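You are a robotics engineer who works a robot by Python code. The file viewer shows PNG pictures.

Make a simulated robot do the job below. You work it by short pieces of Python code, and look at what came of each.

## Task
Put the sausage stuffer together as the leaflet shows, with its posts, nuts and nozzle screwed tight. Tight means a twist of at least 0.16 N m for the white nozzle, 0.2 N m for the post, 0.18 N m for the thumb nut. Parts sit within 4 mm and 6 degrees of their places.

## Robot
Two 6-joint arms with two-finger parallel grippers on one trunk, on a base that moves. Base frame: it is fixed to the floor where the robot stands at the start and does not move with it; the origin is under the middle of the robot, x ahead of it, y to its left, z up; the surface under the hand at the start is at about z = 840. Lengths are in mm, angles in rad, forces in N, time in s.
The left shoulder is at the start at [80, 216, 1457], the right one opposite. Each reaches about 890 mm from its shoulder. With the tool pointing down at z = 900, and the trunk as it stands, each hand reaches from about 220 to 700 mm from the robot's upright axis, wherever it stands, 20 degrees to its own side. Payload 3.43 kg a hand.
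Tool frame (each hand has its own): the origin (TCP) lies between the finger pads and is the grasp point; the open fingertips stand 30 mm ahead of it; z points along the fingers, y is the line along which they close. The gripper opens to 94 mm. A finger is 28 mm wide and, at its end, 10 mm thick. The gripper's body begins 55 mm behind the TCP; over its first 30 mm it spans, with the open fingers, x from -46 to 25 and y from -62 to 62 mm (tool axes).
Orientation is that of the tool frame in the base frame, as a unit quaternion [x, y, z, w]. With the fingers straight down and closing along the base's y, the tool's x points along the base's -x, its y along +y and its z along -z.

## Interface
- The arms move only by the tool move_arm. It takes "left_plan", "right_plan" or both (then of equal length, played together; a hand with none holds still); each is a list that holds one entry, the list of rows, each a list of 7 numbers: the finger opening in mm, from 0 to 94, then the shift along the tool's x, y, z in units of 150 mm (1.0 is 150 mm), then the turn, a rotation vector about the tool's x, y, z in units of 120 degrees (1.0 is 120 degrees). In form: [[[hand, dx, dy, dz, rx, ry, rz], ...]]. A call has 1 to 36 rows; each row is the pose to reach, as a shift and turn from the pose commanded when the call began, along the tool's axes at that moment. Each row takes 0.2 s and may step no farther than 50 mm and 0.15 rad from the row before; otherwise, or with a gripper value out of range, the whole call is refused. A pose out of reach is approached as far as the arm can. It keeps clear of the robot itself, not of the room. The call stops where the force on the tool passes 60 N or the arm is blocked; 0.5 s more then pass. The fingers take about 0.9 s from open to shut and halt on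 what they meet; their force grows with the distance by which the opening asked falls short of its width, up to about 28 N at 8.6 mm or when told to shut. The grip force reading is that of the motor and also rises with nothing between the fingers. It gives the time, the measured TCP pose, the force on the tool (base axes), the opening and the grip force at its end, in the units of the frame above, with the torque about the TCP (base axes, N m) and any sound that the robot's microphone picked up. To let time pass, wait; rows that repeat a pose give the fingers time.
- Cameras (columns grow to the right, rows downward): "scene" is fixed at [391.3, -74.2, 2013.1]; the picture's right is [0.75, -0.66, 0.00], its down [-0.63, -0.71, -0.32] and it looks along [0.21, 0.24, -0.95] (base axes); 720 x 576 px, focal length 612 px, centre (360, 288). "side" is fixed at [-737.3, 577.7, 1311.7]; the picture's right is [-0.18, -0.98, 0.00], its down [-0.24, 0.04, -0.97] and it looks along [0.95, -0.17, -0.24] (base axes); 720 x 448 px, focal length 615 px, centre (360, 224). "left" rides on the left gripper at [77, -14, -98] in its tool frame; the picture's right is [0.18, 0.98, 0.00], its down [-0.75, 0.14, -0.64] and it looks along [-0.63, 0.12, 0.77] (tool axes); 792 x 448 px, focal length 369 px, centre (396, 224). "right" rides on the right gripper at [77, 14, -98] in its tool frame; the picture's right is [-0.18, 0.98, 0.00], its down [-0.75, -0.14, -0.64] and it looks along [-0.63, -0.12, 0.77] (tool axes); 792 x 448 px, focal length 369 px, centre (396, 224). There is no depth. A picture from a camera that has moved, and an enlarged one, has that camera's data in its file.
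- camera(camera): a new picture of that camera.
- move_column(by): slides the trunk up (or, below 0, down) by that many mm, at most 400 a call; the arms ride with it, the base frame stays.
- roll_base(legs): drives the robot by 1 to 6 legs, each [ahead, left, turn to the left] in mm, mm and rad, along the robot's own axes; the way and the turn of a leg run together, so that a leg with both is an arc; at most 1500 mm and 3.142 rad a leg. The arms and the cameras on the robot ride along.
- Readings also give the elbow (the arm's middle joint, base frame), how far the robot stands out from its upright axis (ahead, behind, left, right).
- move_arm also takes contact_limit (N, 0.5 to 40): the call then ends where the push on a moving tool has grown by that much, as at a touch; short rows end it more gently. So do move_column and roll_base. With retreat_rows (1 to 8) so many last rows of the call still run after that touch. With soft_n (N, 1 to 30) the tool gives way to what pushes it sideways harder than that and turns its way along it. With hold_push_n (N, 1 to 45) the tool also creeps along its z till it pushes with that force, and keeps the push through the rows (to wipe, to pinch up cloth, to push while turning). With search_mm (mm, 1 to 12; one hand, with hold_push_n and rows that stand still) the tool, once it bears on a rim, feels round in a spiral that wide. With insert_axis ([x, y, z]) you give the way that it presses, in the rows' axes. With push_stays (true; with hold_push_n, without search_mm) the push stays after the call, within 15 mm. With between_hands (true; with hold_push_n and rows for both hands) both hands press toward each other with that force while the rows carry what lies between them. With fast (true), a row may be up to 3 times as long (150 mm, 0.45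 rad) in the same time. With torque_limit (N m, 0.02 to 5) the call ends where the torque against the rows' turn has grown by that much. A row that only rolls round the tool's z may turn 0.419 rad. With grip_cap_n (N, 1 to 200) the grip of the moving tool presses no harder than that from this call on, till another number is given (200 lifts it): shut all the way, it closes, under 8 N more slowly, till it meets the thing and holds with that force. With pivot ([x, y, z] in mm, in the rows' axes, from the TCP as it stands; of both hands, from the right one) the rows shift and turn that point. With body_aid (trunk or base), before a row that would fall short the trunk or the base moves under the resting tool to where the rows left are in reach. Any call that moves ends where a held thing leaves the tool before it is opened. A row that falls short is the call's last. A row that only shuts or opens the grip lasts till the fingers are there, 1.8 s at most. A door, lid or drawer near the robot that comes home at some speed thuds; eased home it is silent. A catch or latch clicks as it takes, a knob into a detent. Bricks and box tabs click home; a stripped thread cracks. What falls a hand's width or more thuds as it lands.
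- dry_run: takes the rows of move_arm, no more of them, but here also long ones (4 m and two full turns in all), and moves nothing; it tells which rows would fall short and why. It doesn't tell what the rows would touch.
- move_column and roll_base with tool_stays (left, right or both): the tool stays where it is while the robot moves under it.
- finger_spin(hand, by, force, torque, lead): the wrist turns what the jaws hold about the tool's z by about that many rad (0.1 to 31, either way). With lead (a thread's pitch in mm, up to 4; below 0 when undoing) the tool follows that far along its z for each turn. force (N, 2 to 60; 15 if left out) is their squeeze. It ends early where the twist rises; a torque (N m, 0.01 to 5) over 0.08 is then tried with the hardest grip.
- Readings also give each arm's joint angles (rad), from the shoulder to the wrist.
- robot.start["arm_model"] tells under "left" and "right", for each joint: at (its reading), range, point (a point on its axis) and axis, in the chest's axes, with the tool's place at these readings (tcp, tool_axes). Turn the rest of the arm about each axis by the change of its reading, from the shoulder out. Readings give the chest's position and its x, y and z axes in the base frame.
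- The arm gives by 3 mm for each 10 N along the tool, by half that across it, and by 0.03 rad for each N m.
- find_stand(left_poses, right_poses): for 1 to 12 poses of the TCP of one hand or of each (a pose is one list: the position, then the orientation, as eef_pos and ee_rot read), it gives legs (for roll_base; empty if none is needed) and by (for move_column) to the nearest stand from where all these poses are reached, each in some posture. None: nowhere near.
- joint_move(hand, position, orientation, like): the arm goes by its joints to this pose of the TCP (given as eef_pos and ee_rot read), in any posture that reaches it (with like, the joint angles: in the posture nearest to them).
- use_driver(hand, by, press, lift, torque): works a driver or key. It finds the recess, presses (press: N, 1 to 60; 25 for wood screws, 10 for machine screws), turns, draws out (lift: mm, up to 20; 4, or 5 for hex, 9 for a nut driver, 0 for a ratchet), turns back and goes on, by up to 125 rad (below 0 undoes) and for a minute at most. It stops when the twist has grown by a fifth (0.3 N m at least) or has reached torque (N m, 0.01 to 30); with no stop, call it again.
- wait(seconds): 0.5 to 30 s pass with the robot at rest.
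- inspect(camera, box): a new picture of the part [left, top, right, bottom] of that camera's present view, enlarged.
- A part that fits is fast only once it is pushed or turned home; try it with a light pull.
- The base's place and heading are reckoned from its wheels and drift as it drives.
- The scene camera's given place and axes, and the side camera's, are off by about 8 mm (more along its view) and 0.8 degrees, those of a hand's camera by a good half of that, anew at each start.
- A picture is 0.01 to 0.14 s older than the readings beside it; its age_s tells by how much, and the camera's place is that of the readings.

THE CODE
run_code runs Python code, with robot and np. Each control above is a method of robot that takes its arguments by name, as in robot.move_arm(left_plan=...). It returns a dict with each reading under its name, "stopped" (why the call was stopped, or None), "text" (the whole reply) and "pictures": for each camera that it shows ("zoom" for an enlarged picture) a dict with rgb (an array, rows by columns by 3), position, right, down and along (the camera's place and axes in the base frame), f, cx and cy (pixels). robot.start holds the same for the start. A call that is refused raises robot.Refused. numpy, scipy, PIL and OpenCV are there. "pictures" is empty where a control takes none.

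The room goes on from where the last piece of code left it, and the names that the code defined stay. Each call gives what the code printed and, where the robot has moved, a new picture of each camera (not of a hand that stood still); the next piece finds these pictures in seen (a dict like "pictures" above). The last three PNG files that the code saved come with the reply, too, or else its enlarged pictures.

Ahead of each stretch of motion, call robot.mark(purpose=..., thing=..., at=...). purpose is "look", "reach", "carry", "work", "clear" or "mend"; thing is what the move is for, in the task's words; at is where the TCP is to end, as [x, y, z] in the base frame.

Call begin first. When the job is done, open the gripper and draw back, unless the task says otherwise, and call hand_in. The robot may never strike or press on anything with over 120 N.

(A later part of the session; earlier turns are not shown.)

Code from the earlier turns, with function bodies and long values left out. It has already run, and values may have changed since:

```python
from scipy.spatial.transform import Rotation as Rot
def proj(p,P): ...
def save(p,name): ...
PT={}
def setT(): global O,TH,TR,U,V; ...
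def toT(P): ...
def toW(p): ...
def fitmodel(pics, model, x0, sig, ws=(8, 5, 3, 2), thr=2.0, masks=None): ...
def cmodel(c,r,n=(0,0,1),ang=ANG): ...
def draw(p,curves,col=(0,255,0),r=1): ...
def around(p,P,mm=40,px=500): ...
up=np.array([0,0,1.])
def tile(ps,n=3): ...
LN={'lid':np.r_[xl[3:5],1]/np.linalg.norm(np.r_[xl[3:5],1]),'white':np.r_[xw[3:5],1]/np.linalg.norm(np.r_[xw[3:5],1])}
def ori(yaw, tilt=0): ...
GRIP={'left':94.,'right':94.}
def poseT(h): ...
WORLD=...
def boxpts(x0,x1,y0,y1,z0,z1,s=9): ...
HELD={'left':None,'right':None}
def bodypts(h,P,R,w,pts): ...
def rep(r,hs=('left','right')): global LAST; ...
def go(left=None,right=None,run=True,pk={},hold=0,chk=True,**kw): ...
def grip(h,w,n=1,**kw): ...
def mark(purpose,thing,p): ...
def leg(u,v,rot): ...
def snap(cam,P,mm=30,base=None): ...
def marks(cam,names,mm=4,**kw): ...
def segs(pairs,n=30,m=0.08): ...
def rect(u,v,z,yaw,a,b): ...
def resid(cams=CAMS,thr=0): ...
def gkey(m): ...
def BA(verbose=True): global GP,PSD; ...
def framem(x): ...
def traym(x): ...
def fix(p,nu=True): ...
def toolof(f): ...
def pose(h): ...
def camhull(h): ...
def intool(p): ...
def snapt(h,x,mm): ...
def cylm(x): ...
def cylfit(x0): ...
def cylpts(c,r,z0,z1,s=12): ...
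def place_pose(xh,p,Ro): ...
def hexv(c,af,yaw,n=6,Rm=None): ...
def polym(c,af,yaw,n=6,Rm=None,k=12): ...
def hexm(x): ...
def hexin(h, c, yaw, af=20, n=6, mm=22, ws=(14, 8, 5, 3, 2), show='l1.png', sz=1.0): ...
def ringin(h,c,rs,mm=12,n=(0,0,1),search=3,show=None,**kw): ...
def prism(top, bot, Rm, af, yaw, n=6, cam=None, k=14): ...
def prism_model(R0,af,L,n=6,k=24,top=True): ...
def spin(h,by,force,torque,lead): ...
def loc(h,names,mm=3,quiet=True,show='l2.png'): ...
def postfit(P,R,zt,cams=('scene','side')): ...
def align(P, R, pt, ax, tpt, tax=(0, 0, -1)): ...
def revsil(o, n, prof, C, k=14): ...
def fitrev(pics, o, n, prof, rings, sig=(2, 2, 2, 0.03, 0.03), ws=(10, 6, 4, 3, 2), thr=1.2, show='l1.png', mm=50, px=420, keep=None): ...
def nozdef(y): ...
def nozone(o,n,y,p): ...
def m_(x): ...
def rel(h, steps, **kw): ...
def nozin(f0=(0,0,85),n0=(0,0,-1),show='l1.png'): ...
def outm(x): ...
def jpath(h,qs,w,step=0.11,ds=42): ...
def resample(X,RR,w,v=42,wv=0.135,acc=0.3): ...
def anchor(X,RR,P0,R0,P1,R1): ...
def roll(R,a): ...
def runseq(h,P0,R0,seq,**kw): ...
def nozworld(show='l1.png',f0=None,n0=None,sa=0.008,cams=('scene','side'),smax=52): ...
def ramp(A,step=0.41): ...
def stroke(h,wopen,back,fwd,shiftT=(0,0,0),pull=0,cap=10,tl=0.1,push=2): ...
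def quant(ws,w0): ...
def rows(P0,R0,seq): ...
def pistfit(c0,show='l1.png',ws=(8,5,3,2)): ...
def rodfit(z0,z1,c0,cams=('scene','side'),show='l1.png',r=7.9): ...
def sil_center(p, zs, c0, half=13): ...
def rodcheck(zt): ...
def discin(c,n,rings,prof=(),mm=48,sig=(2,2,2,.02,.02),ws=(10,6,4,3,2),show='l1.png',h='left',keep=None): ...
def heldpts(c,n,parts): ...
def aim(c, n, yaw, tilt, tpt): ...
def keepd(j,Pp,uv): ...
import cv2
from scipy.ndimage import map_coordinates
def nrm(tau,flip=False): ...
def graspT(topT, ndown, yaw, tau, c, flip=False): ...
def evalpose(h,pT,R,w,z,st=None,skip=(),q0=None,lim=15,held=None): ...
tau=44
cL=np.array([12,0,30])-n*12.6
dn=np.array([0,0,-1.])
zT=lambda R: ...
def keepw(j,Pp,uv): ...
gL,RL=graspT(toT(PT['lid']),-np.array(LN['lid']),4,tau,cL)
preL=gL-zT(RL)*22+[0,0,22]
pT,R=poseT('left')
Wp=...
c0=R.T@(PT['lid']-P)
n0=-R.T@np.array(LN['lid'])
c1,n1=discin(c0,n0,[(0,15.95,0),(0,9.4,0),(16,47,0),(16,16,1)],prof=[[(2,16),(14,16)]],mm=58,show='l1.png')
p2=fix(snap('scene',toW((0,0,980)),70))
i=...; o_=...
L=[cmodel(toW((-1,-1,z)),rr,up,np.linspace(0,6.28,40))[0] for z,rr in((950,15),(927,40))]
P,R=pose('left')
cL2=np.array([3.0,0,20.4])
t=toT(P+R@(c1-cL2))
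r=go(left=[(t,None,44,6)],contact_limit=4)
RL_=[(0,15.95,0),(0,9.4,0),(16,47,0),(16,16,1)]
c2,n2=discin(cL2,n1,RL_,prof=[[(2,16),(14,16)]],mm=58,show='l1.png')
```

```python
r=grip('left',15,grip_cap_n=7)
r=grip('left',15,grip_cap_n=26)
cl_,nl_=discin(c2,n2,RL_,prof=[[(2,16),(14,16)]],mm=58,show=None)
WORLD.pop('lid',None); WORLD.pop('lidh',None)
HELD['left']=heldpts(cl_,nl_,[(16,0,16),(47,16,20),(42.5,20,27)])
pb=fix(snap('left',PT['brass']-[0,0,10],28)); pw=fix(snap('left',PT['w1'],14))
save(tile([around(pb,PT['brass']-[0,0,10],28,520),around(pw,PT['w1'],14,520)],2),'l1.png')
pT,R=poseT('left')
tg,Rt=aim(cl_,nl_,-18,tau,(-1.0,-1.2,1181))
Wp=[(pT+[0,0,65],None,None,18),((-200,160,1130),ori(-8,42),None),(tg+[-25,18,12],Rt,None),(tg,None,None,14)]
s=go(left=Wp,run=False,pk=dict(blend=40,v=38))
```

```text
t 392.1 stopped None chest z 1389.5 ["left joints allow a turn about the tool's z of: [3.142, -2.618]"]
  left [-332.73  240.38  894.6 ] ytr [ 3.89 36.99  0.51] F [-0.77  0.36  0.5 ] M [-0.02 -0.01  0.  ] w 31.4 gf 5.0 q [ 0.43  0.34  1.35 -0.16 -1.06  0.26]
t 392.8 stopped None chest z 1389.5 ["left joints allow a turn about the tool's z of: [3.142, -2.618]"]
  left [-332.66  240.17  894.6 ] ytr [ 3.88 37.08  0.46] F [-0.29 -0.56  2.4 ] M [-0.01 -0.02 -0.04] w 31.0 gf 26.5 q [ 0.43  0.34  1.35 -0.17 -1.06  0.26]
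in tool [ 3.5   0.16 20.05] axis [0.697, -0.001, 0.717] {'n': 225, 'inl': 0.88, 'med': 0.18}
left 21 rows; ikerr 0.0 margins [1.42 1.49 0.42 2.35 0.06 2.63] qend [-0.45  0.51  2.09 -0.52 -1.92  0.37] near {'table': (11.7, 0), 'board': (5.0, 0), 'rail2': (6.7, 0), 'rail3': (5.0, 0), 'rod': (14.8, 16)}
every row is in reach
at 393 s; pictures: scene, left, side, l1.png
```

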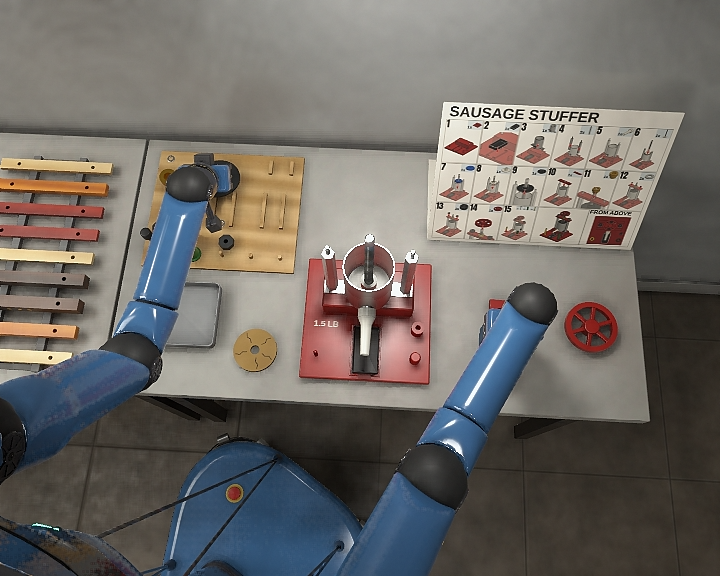

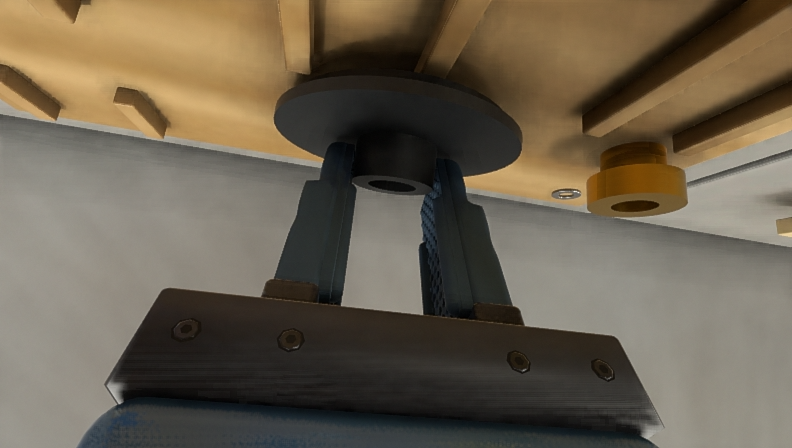

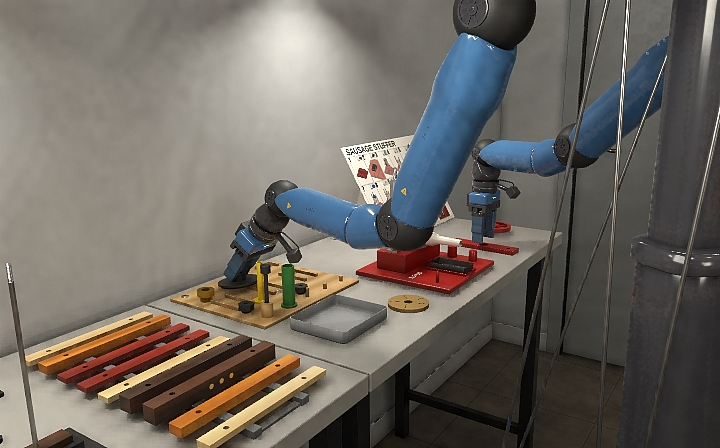

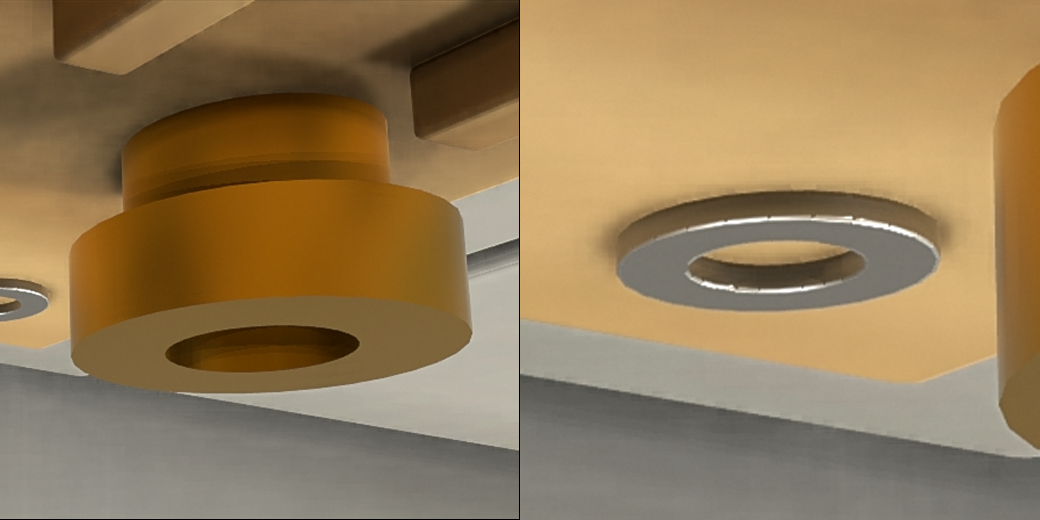

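```python
mark('carry','black lid',tg)
r=go(left=Wp,pk=dict(blend=40,v=38),chk=False)
cl_,nl_=discin(cl_,nl_,RL_,prof=[[(2,16),(14,16)]],mm=62,show='l1.png')
P,R=pose('left'); c=P+R@cl_; print('by readings',toT(c),R@nl_)
ps=[fix(snap('side',c-[0,0,25],60)),fix(snap('scene',c,60))]
def silx(p,Pc,half,z=None,sm=1):
    # left/right silhouette edges (mm, along the picture's right) of a round thing of radius half at Pc
    d=(Pc-p['position']); d/=np.linalg.norm(d); e=np.cross(d,up); e/=np.linalg.norm(e); out=[]
    g=cv2.GaussianBlur(p['rgb'].astype(np.float32),(0,0),sm)
    for sg in(-1,1):
        rr=np.arange(half-4,half+4,.05); V_=[]
        for dz in(-.6,0,.6):
            uv=np.array([proj(p,Pc+sg*e*a+[0,0,dz]) for a in rr]); V_.append(np.stack([map_coordinates(g[...,k],[uv[:,1],uv[:,0]],order=1) for k in range(3)],1))
        gr=np.linalg.norm(np.gradient(np.mean(V_,0),axis=0),axis=1); k=gr.argmax(); w=gr*(abs(rr-rr[k])<.5)*(gr>.5*gr[k]); out.append(sg*(w@rr)/w.sum())
    return round(np.mean(out),2),round((out[1]-out[0])/2,2),(TR.T@e).round(2)
print('flange',silx(ps[0],c-[0,0,18],47),'plug',silx(ps[0],c-[0,0,24.5],42.5))
print('rod',silx(ps[0],np.r_[c[:2],1135],8))
rt=R.T@(PT['rod']-P); ph=snapt('left',rt+nl_*15,25)
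o3,n3,i=fitrev([ph],rt,R.T@[0,0,-1],[[(12,8),(19,8)],[(22,7.8),(36,7.8)]],[],sig=(2,2,2,.003,.003),ws=(12,8,6,4,3),show=None,mm=25); print('rod in tool',o3,'pred',rt,'lid axis there',cl_+nl_*((o3-cl_)@nl_),i)
save(tile([around(ps[0],c+[0,0,-25],60,600),around(ps[1],c,60,600)],2),'l2.png')
```

```text
t 397.7 stopped None chest z 1389.5 ["left joints allow a turn about the tool's z of: [3.316, -2.618]"]
  left [  -1.6   -10.75 1197.5 ] ytr [-17.95  43.93   0.01] F [-0.78  0.08 -1.2 ] M [0.01 0.01 0.02] w 31.0 gf 26.1 q [-0.45  0.52  2.08 -0.52 -1.93  0.38]
in tool [ 3.42  0.18 20.15] axis [0.695, -0.0, 0.719] {'n': 230, 'inl': 0.87, 'med': 0.29}
by readings [   1.96   -0.62 1181.13] [-0. -0. -1.]
flange (np.float64(0.43), np.float64(47.02), array([ 0.49, -0.87,  0.  ])) plug (np.float64(0.45), np.float64(41.93), array([ 0.49, -0.87,  0.  ]))
rod (np.float64(-1.92), np.float64(8.59), array([ 0.49, -0.87,  0.  ]))
rod in tool [28.26  2.27 46.96] pred [30.28  2.87 45.91] lid axis there [28.82  0.17 46.42] {'n': 56, 'inl': 0.68, 'med': 0.45}
at 398 s; pictures: scene, left, side, l1.png, l2.png
```

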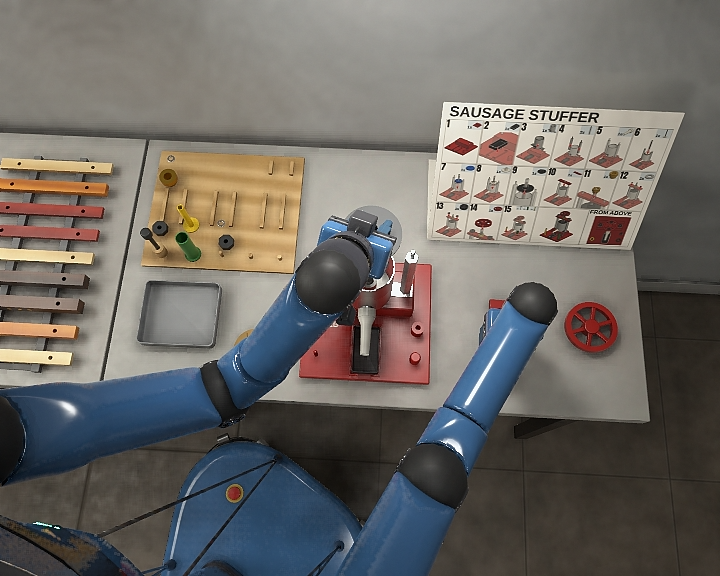

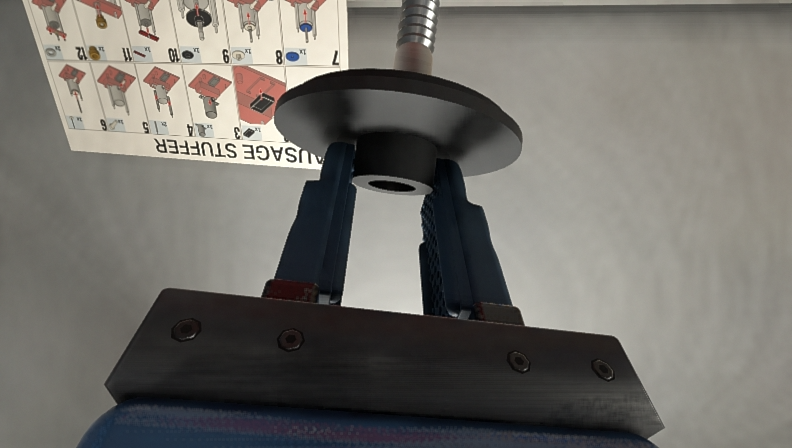

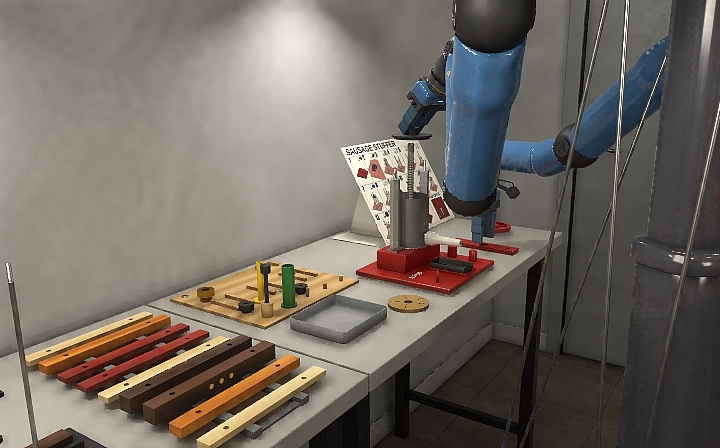

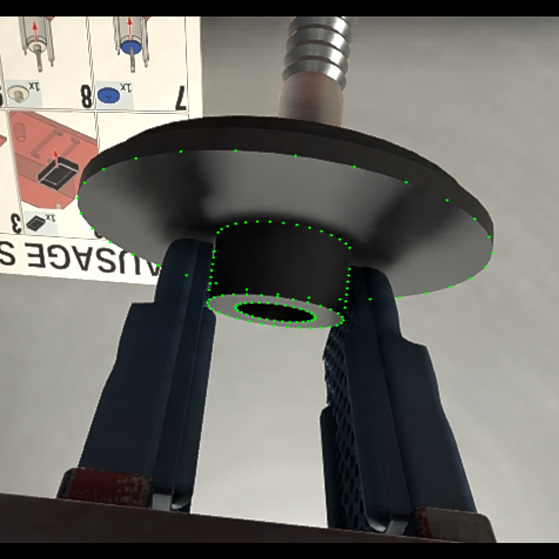

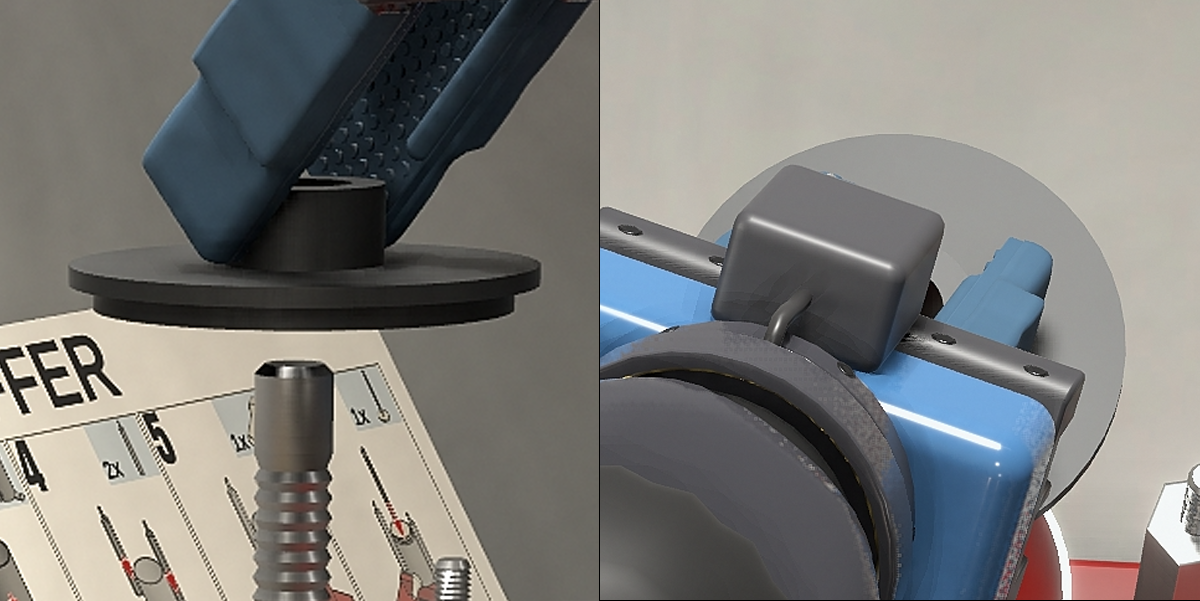

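```python
pT,R=poseT('left'); d=np.array([-1.8,1.3,0]); t=pT+d+[0,0,1039-1181.1]
mark('carry','black lid',t)
r=go(left=[(pT+d+[0,0,-7],None,None,4),(t+[0,0,14],None,None,6),(t,None,None,2.5)],chk=False,contact_limit=6)
P,R=pose('left'); c=P+R@cl_; print(toT(c))
p=fix(snap('side',toW((0,0,1030)),60)); save(around(p,toW((0,0,1030)),60,700),'l1.png')
```

```text
t 404.4 stopped None chest z 1389.6 ["left joints allow a turn about the tool's z of: [3.491, -2.443]"]
  left [  -6.04   -9.34 1058.6 ] ytr [-17.79  44.09   0.03] F [1.35 0.91 2.  ] M [-0.13  0.07  0.01] w 31.0 gf 26.6 q [-0.44  0.26  1.94 -0.48 -1.57  0.56]
[  -2.18    1.56 1040.9 ]
at 404 s; pictures: scene, left, side, l1.png
```

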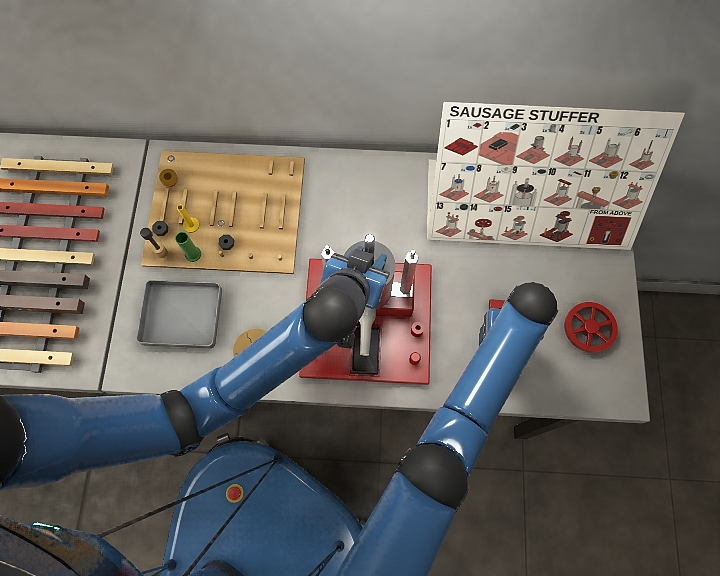

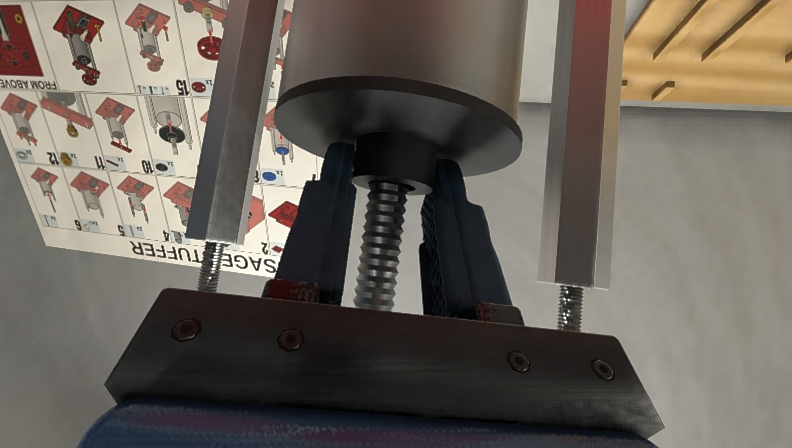

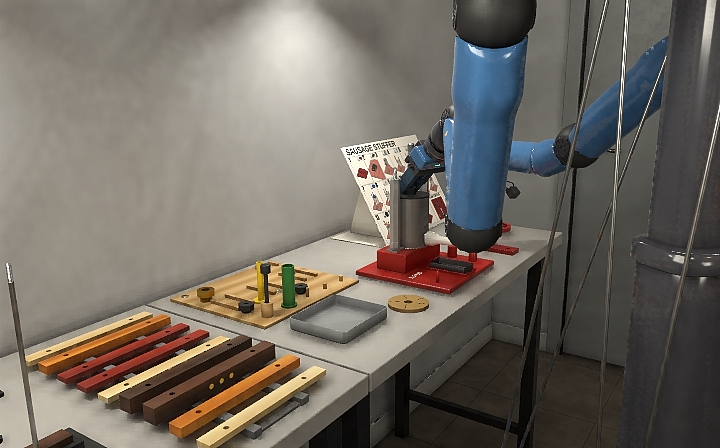

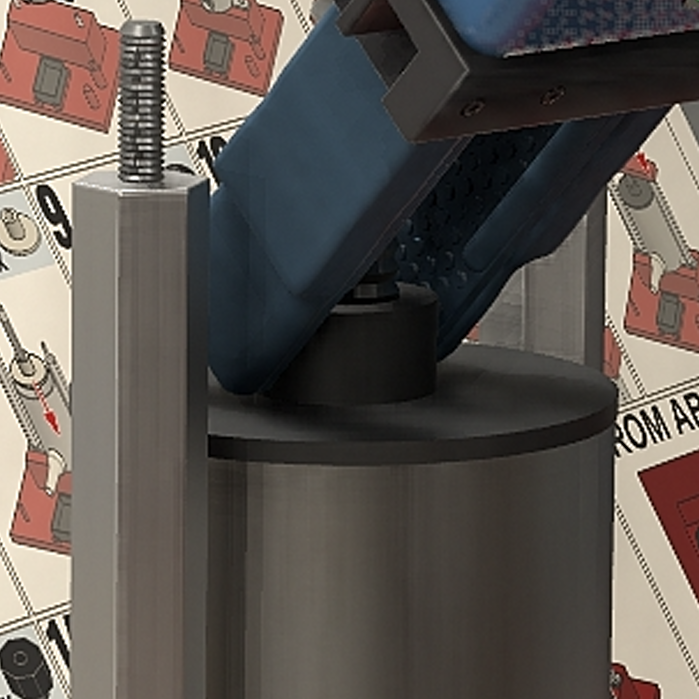

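```python
o_,n_,i=fitrev([pb],PT['brass'],[0,0,-1],[[(1,17.9),(11,17.9)],[(19,12.5),(24,12.5)]],[(0,17.9,0),(0,8.7,0),(12,17.9,1),(25,12.5,1)],sig=(2,2,2,.01,.01),show='l1.png',mm=26,px=560); print(toT(o_),n_,i)
for tau2 in (20,25,30):
  n=nrm(tau2); cB=np.array([9,0,30])-n*8.5
  for yaw in (-35,-25,-15,30):
    pT,R=graspT(toT(PT['brass']),dn,yaw,tau2,cB); print(tau2,yaw,evalpose('left',pT,R,50,1390,skip=('brass',),lim=30))
  for yaw in (-48,-35):
    pT,R=graspT((-1,-1,1178),dn,yaw,tau2,cB); print('  top',tau2,yaw,evalpose('left',pT,R,36,1508,lim=20))
```

```text
[-437.51  238.99  869.16] [ 0.  0. -1.] {'n': 236, 'inl': 0.86, 'med': 0.24}
20 -35 (np.float64(0.0), np.float64(0.62), array([ 0.74,  0.54,  1.11,  0.24, -1.39, -0.77]), {'table': 21.0, 'board': 14.3, 'rail4': 12.0, 'rail5': 11.7})
20 -25 (np.float64(0.0), np.float64(0.64), array([ 0.73,  0.51,  1.15,  0.19, -1.37, -0.58]), {'table': 21.0, 'board': 14.3, 'rail4': 15.8, 'rail5': 10.1})
20 -15 (np.float64(0.0), np.float64(0.66), array([ 0.7 ,  0.49,  1.18,  0.13, -1.35, -0.38]), {'table': 21.0, 'board': 14.3, 'tamp': 18.6, 'rail4': 19.6, 'rail5': 11.6})
20 30 (np.float64(0.0), np.float64(0.64), array([ 0.6 ,  0.51,  1.16, -0.17, -1.36,  0.53]), {'table': 21.0, 'board': 14.3, 'yel': 13.8, 'rail4': 20.3})
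  top 20 -48 (np.float64(0.0), np.float64(0.04), array([-0.25,  0.48,  1.84, -0.  , -1.97,  0.01]), {})
  top 20 -35 (np.float64(0.0), np.float64(0.03), array([-0.29,  0.49,  1.83, -0.1 , -1.98,  0.22]), {})
25 -35 (np.float64(0.0), np.float64(0.66), array([ 0.77,  0.49,  1.16,  0.31, -1.35, -0.81]), {'table': 20.6, 'board': 13.9, 'rail4': 11.9, 'rail5': 11.7})
25 -25 (np.float64(0.0), np.float64(0.7), array([ 0.75,  0.46,  1.21,  0.24, -1.31, -0.61]), {'table': 20.6, 'board': 13.9, 'rail4': 15.7, 'rail5': 9.9})
25 -15 (np.float64(0.0), np.float64(0.72), array([ 0.72,  0.44,  1.25,  0.17, -1.28, -0.4 ]), {'table': 20.6, 'board': 13.9, 'tamp': 10.1, 'rail4': 19.6, 'rail5': 11.6})
25 30 (np.float64(0.0), np.float64(0.7), array([ 0.58,  0.45,  1.23, -0.23, -1.3 ,  0.56]), {'table': 20.6, 'board': 13.9, 'yel': 3.4, 'rail4': 20.3})
  top 25 -48 (np.float64(0.0), np.float64(0.11), array([-0.25,  0.43,  1.9 , -0.  , -1.9 ,  0.01]), {})
  top 25 -35 (np.float64(0.0), np.float64(0.1), array([-0.3 ,  0.44,  1.89, -0.13, -1.9 ,  0.22]), {})
30 -35 (np.float64(0.0), np.float64(0.71), array([ 0.79,  0.45,  1.2 ,  0.39, -1.29, -0.85]), {'table': 20.2, 'board': 13.5, 'rail4': 11.9, 'rail5': 11.6})
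30 -25 (np.float64(0.0), np.float64(0.76), array([ 0.77,  0.41,  1.26,  0.31, -1.25, -0.64]), {'table': 20.2, 'board': 13.5, 'rail4': 15.8, 'rail5': 9.7})
30 -15 (np.float64(0.0), np.float64(0.8), array([ 0.73,  0.38,  1.31,  0.21, -1.21, -0.42]), {'table': 20.2, 'board': 13.5, 'tamp': 6.5, 'rail4': 19.4, 'rail5': 11.5})
30 30 (np.float64(0.0), np.float64(0.77), array([ 0.56,  0.4 ,  1.28, -0.28, -1.24,  0.59]), {'table': 20.2, 'board': 13.5, 'grn': 22.1, 'yel': 3.4, 'rail4': 20.2})
  top 30 -48 (np.float64(0.0), np.float64(0.19), array([-0.25,  0.37,  1.96, -0.01, -1.81,  0.01]), {})
  top 30 -35 (np.float64(0.0), np.float64(0.18), array([-0.31,  0.38,  1.95, -0.15, -1.82,  0.22]), {})
at 404 s; pictures: l1.png
```

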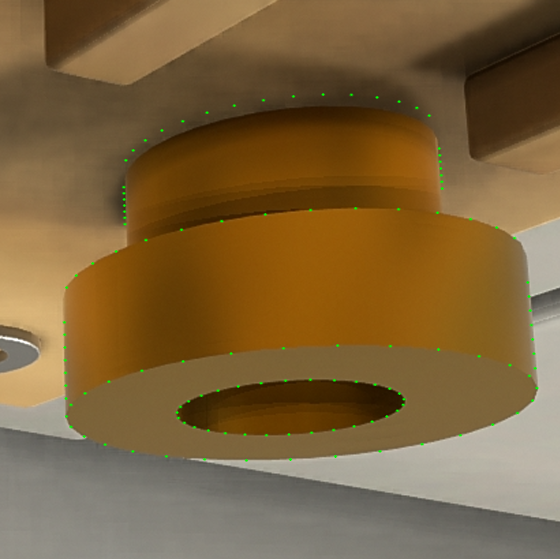

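```python
pT,R=poseT('left')
mark('clear','black lid',pT)
r=grip('left',42); HELD['left']=None
WORLD['lid']=('c',-1,-.85,47,1019,1025); WORLD['lidh']=('c',-1,-.85,16,1019,1041)
tB=28; nB=nrm(tB); cB=np.array([8.5,0,30])-nB*8.3
gB,RB=graspT(toT(PT['brass']),dn,-32,tB,cB); preB=gB-zT(RB)*18+[0,0,22]
pT,R=poseT('left')
Wp=[(pT-zT(R)*25+[0,0,10],None,None,16),(pT-zT(R)*68+[0,0,42],None,None),((-170,30,1135),ori(-24,38),48),(preB+[25,-25,95],RB,54),(preB,None,None,25)]
s=go(left=Wp,run=False,pk=dict(blend=35))
```

```text
t 405.6 stopped None chest z 1389.5 ["left joints allow a turn about the tool's z of: [3.491, -2.443]"]
  left [  -5.82   -8.99 1058.1 ] ytr [-17.95  43.93   0.01] F [-0.14  0.43 -0.8 ] M [ 0.02 -0.02  0.  ] w 42.2 gf 0.0 q [-0.44  0.26  1.94 -0.48 -1.58  0.56]
left 22 rows; ikerr 0.0 margins [1.08 1.37 0.22 2.34 0.09 2.26] qend [ 0.79  0.44  1.35  0.33 -1.43 -0.74] near {'cyl': (11.8, 0), 'rod': (11.3, 0), 'lid': (6.6, 0), 'lidh': (3.4, 0), 'psL': (14.4, 6)}
every row is in reach
at 406 s; pictures: scene, left, side
```

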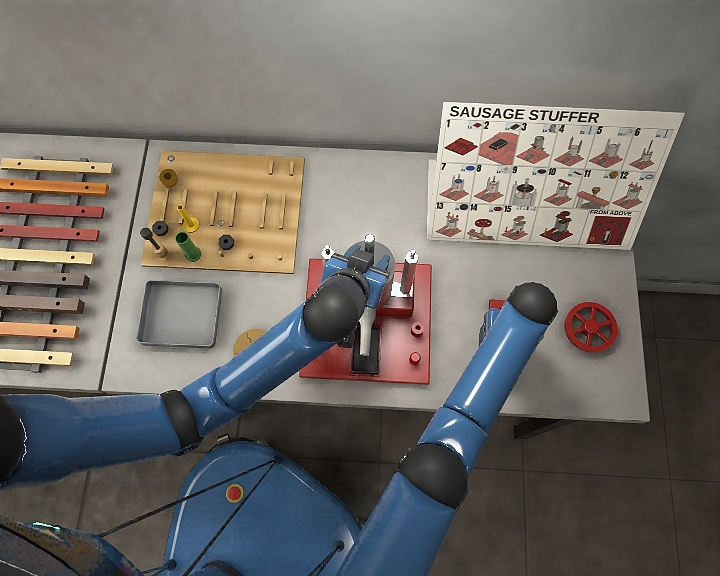

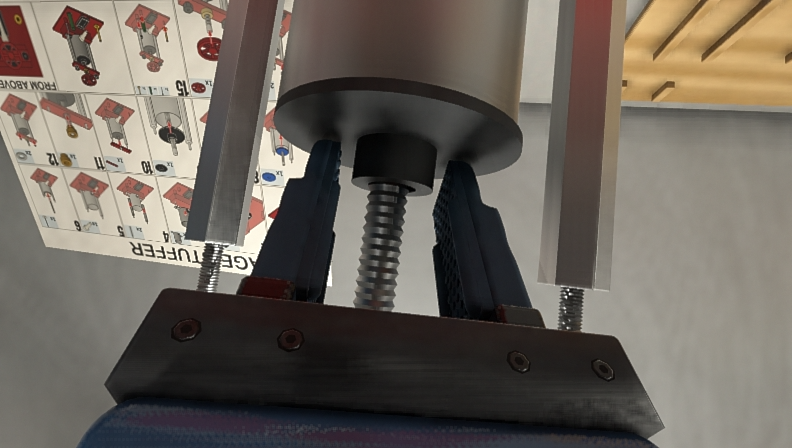

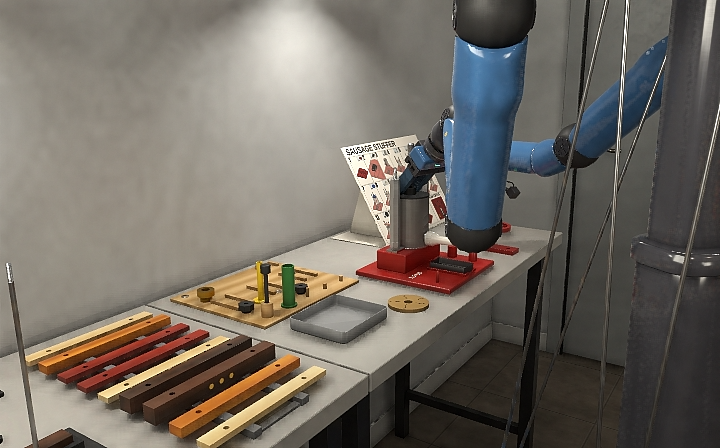

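```python
mark('reach','brass bush',preB)
r=go(left=Wp,pk=dict(blend=35),chk=False)
P,R=pose('left'); c0=R.T@(PT['brass']-P); n0=R.T@dn; print(c0,n0)
RB_=[(0,17.9,0),(0,8.7,0),(12,17.9,1)]; PB_=[[(1,17.9),(11,17.9)]]
c1,n1=discin(c0,n0,RB_,prof=PB_,mm=28,sig=(2,2,2,.01,.01),show='l1.png'); print(toT(P+R@c1),R@n1)
# bar in the right tool frame
def barmodel(c,Rm,hw=18):
    M=[cmodel(c,13.2,Rm[:,2],np.linspace(0,2*np.pi,60,endpoint=False))]+[cmodel(c+s*70*Rm[:,0],5,Rm[:,2],np.linspace(0,2*np.pi,30,endpoint=False)) for s in(-1,1)]
    M.append(segs([(c+Rm@[-88,s*hw,0],c+Rm@[88,s*hw,0]) for s in(-1,1)],40,0.02))
    return np.vstack([m[0] for m in M]),np.vstack([m[1] for m in M])
P2,R2=pose('right'); cb0=R2.T@(PT['barc']-P2); print('bar pred',cb0)
def barin(c,yaw=0,hw=18,show='l2.png',sig=(2,2,1.5,.01,.01,.02,2),ws=(12,8,5,3,2)):
    pics=[snapt('right',c+[8,0,0],36),snapt('right',c+[-62,0,0],36)]
    def geo(x): return c+x[:3],Rot.from_rotvec([x[3],x[4],yaw+x[5]]).as_matrix(),hw+x[6]
    x,i=fitmodel(pics,lambda x:barmodel(*geo(x)),np.zeros(7),sig,ws,1.0); g=geo(x)
    if show: save(tile([draw(p,[barmodel(*g)[0]],r=1) for p in pics],1),show)
    print('bar in tool',g[0],'rot deg',np.degrees(Rot.from_matrix(g[1]).as_rotvec()),'half width',round(g[2],2),i); return g
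gbar=barin(cb0,hw=19)
```

```text
t 410.9 stopped None chest z 1389.5 ["left joints allow a turn about the tool's z of: [2.269, -3.665]"]
  left [-443.2   224.15  930.2 ] ytr [-31.99  28.13   0.22] F [ 0.14 -0.28 -0.4 ] M [-0.02  0.01  0.02] w 53.9 gf 0.1 q [ 0.79  0.43  1.36  0.33 -1.43 -0.74]
[15.93  1.06 59.75] [ 0.47 -0.    0.88]
in tool [14.18  0.83 58.69] axis [0.473, -0.003, 0.881] {'n': 178, 'inl': 0.98, 'med': 0.18}
[-435.98  238.32  871.28] [-0. -0. -1.]
bar pred [ 1.92 -1.83 43.98]
bar in tool [ 2.47 -0.85 42.62] rot deg [-0.18  0.66  0.13] half width 19.76 {'n': 158, 'inl': 0.91, 'med': 0.27}
at 411 s; pictures: scene, left, side, l1.png, l2.png
```

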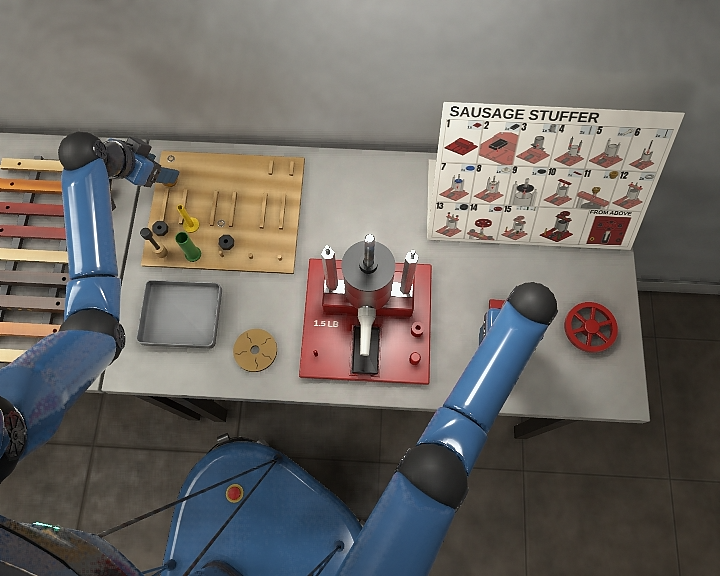

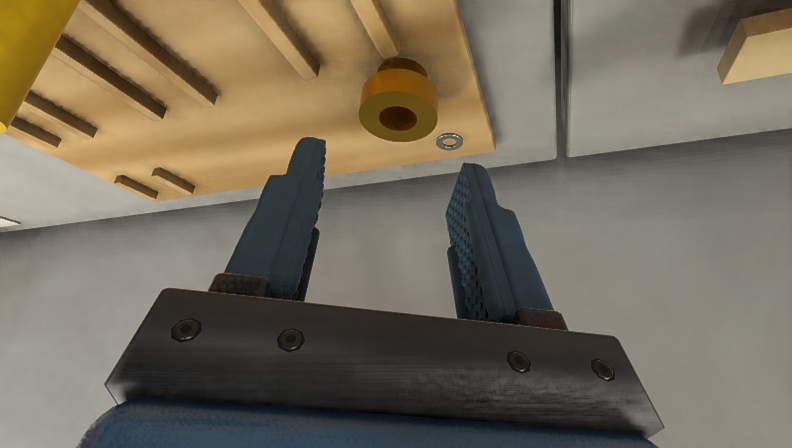

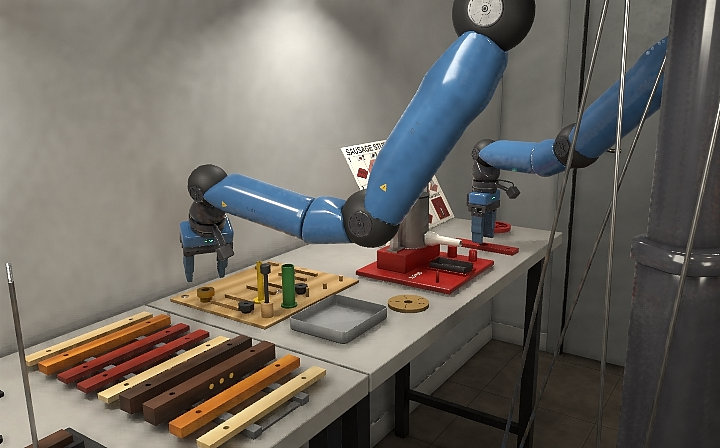

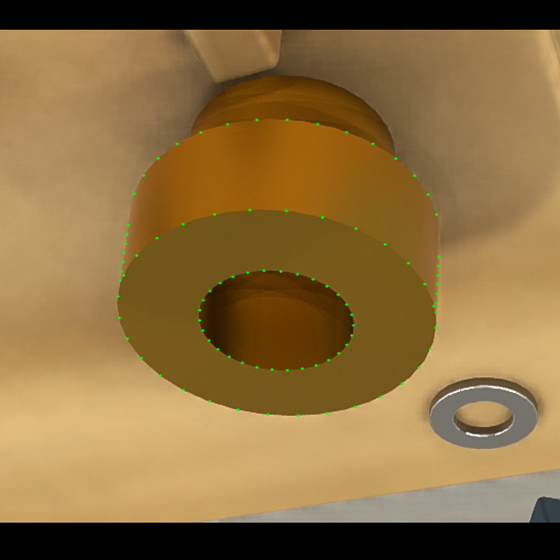

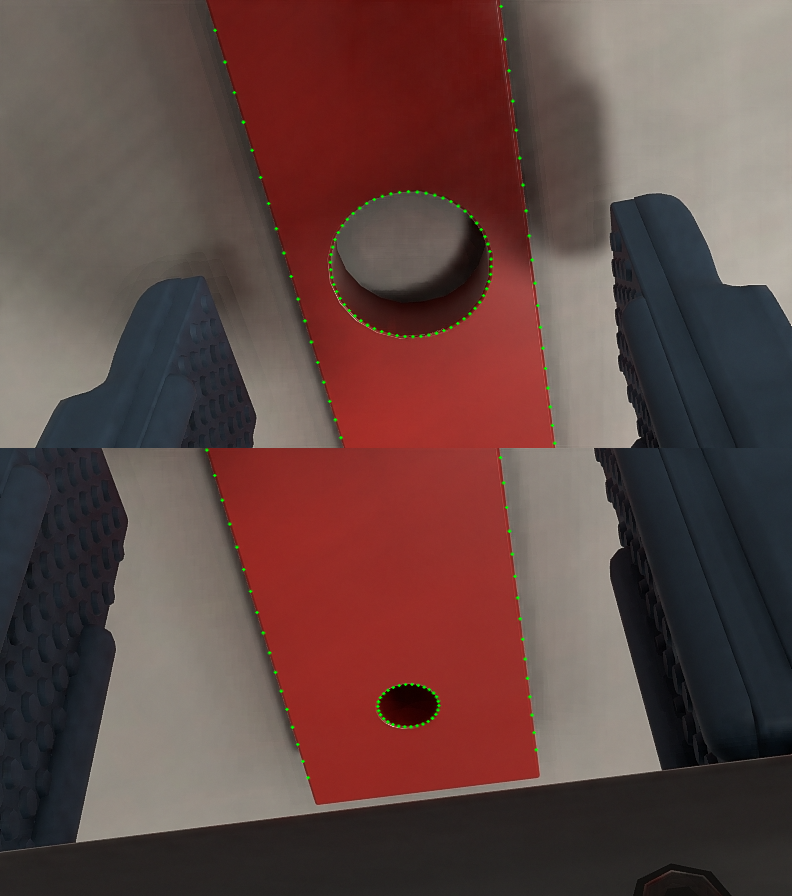

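```python
P,R=pose('left'); tl=toT(P+R@(c1-cB))
P2,R2=pose('right'); tr=toT(P2+R2@np.array([2.3,-1.1,23.3]))
mark('reach','red crossbar and brass bush',tr)
r=go(left=[(tl,None,48,6)],right=[(tr,None,52,4)],contact_limit=4)
c2,n2=discin(cB,n1,RB_,prof=PB_,mm=30,sig=(2,2,2,.01,.01),show='l1.png')
gbar=barin(np.array([0,0,20.]),hw=19.8)
```

```text
left 7 rows; ikerr 0.0 margins [1.08 1.59 0.97 2.53 0.6  2.23] qend [ 0.78  0.45  1.22  0.33 -1.31 -0.77] near {'brass': (5.9, 6), 'rail4': (14.0, 6), 'rail5': (12.3, 6)}
right 7 rows; ikerr 0.0 margins [1.8  1.39 0.4  2.86 0.5  2.51] qend [-0.06  0.78  0.65  0.   -1.43 -0.49] near {'bar': (0.3, 6), 'table': (2.4, 6)}
t 413.1 stopped None chest z 1389.5 ["left joints allow a turn about the tool's z of: [2.094, -3.665]", "right joints allow a turn about the tool's z of: [3.491, -2.443]"]
  left [-440.11  232.31  894.7 ] ytr [-31.99  28.13   0.22] F [-0.71 -0.14  0.1 ] M [-0.01  0.01  0.01] w 48.4 gf 0.1 q [ 0.78  0.45  1.23  0.34 -1.31 -0.77]
  right [257.61 -85.16 869.3 ] ytr [-2.35  0.11 -0.04] F [ 0.42 -0.71  0.2 ] M [0.01 0.01 0.01] w 52.0 gf 0.0 q [-0.06  0.78  0.65  0.   -1.43 -0.49]
in tool [ 3.78  0.54 24.11] axis [0.474, -0.003, 0.881] {'n': 177, 'inl': 0.91, 'med': 0.15}
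bar in tool [ 0.2  -0.38 20.01] rot deg [-0.23  0.67  0.18] half width 19.84 {'n': 132, 'inl': 0.83, 'med': 0.36}
at 413 s; pictures: scene, right, left, side, l1.png, l2.png
```

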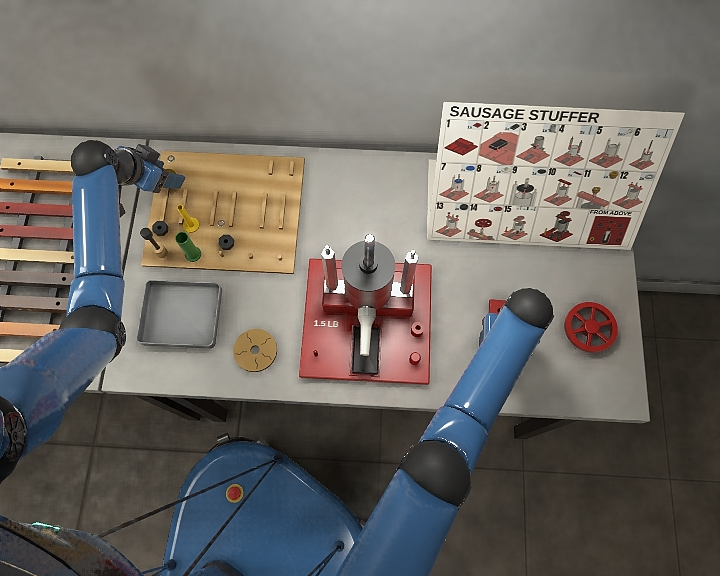

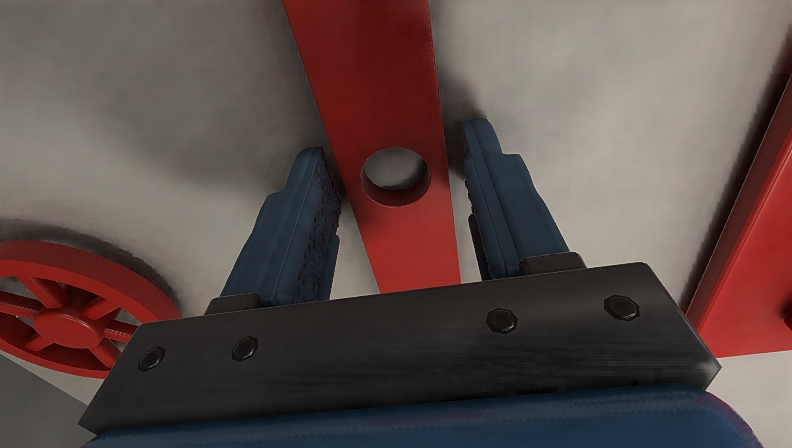

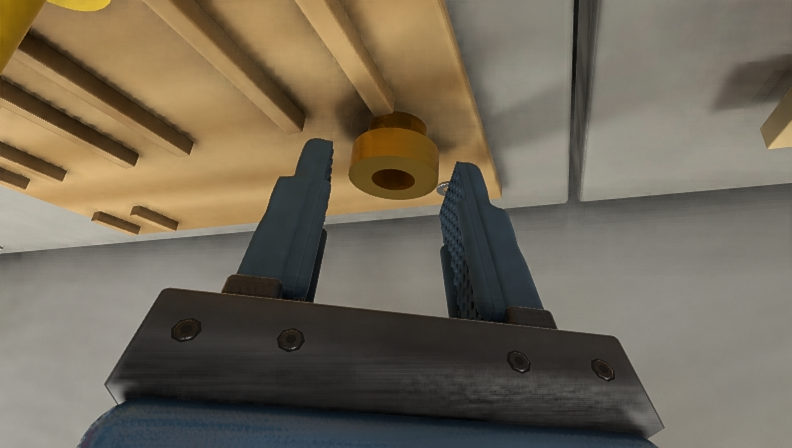

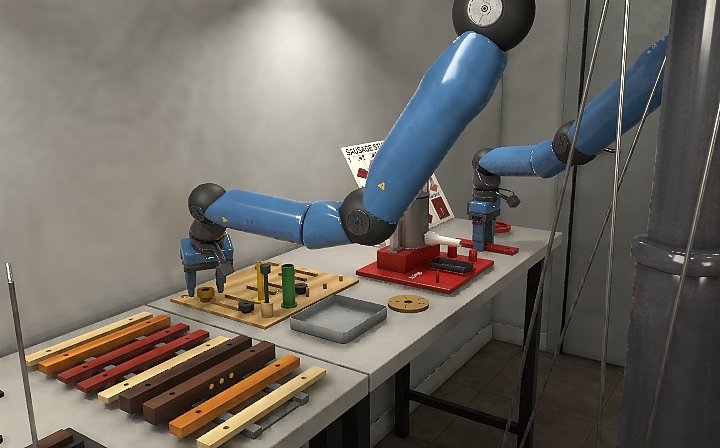

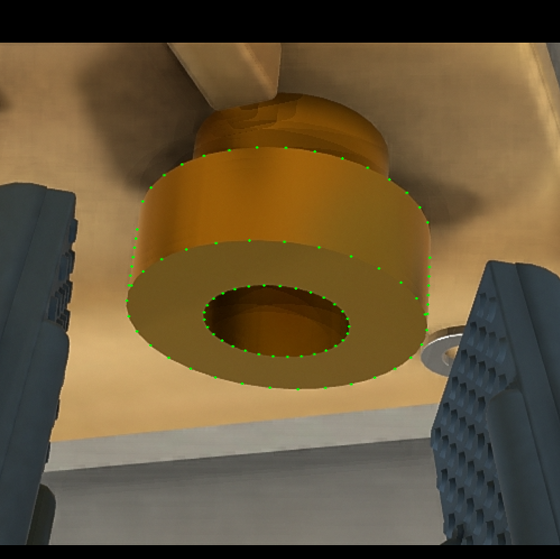

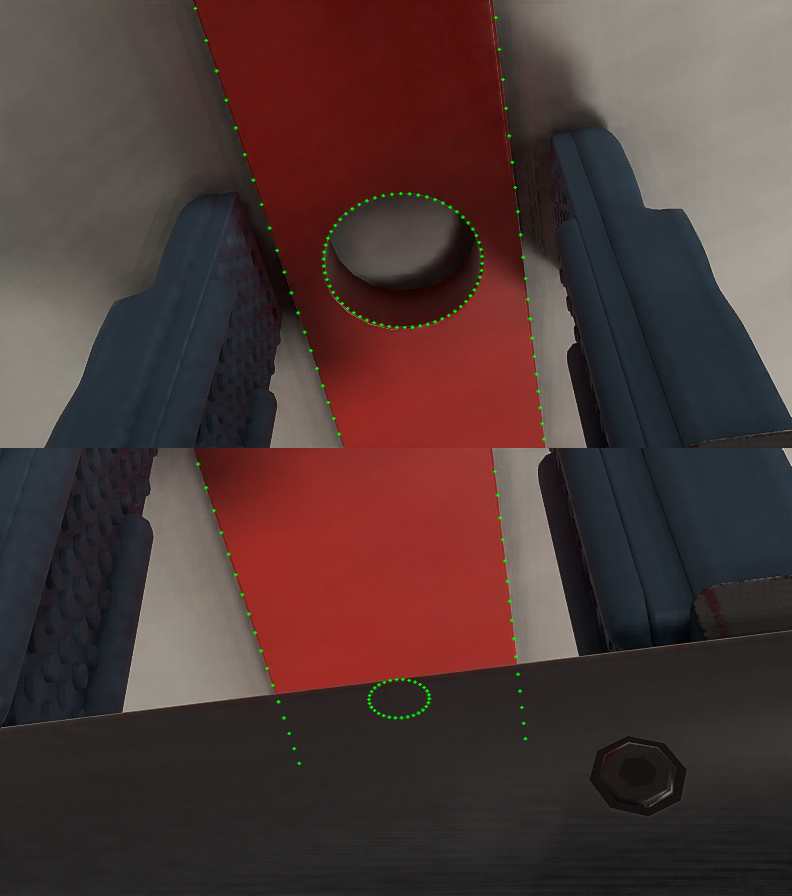

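```python
row=lambda w,d=(0,0,0):[w,d[0]/150,d[1]/150,d[2]/150,0,0,0]
r=robot.move_arm(left_plan=[[row(48,(0.3,0.4,1.2)),row(20,(0.3,0.4,1.2))]],right_plan=[[row(52,(0,-.3,0)),row(20,(0,-.3,0))]],grip_cap_n=7); rep(r)
r=robot.move_arm(left_plan=[[row(20)]],right_plan=[[row(20)]],grip_cap_n=200); rep(r); GRIP['left']=20; GRIP['right']=20
cB_,nB_=discin(c2,n2,RB_,prof=PB_,mm=30,sig=(2,2,2,.01,.01),show='l1.png')
gbar=barin(np.array([0,0,20.]),hw=19.8,show=None)
WORLD.pop('brass',None); WORLD.pop('bar',None)
HELD['left']=heldpts(cB_,nB_,[(17.9,0,12),(12.3,12,24)]); HELD['right']=boxpts(-95,95,-20,20,20,32,8)
for yaw in (90,-90):
  for z in (1180,1128,1102):
    R=ori(yaw); print(yaw,z,evalpose('right',np.array([0,0,z]),R,40,1509,held=HELD['right']))
```

```text
t 414.8 stopped None chest z 1389.5 ["left joints allow a turn about the tool's z of: [2.094, -3.665]", "right joints allow a turn about the tool's z of: [3.491, -2.443]"]
  left [-439.62  232.51  893.5 ] ytr [-32.02  28.11   0.11] F [ 0.42 -0.57  1.4 ] M [ 0.02 -0.05 -0.03] w 34.5 gf 8.7 q [ 0.78  0.45  1.23  0.34 -1.31 -0.77]
  right [258.04 -85.03 869.8 ] ytr [-2.35  0.11 -0.04] F [-0.62  1.49  0.4 ] M [ 0.1  -0.02 -0.05] w 40.0 gf 7.6 q [-0.06  0.78  0.65  0.   -1.43 -0.49]
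t 415.3 stopped None chest z 1389.5 ["left joints allow a turn about the tool's z of: [2.094, -3.665]", "right joints allow a turn about the tool's z of: [3.491, -2.443]"]
  left [-439.62  232.51  893.5 ] ytr [-32.02  28.11   0.11] F [-0.15 -0.99  1.2 ] M [-0.03 -0.03 -0.01] w 33.7 gf 27.4 q [ 0.78  0.45  1.22  0.34 -1.31 -0.77]
  right [258.04 -85.03 869.8 ] ytr [-2.35  0.11 -0.04] F [-1.28 -0.84  0.5 ] M [ 0.13 -0.    0.03] w 40.1 gf 27.9 q [-0.06  0.78  0.65  0.   -1.43 -0.49]
in tool [ 3.7   0.07 23.34] axis [0.475, -0.002, 0.88] {'n': 178, 'inl': 0.92, 'med': 0.24}
bar in tool [ 0.57 -0.01 20.07] rot deg [-0.68  0.82  0.18] half width 19.67 {'n': 132, 'inl': 0.75, 'med': 0.39}
90 1180 (np.float64(0.0), np.float64(0.02), array([-0.53,  0.82,  1.17,  0.  , -1.99, -1.64]), {'rod': 4.0})
90 1128 (np.float64(0.0), np.float64(0.15), array([-0.53,  0.78,  1.08,  0.  , -1.86, -1.64]), {'psR': 0.2, 'psL': 0.2, 'rod': -5.0})
90 1102 (np.float64(0.0), np.float64(0.22), array([-0.53,  0.77,  1.03,  0.  , -1.79, -1.64]), {'postR': 0.0, 'psR': 0.2, 'postL': 0.0, 'psL': 0.2, 'rod': -5.0})
-90 1180 (np.float64(0.0), np.float64(0.02), array([-0.53,  0.82,  1.17,  0.  , -1.99,  1.5 ]), {'rod': 4.0})
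-90 1128 (np.float64(0.0), np.float64(0.15), array([-0.52,  0.78,  1.08,  0.  , -1.86,  1.5 ]), {'psR': 0.2, 'psL': 0.2, 'rod': -5.0})
-90 1102 (np.float64(0.0), np.float64(0.22), array([-0.52,  0.77,  1.03,  0.  , -1.79,  1.5 ]), {'postR': 0.0, 'psR': 0.2, 'postL': 0.0, 'psL': 0.2, 'rod': -5.0})
at 415 s; pictures: scene, right, left, side, l1.png
```

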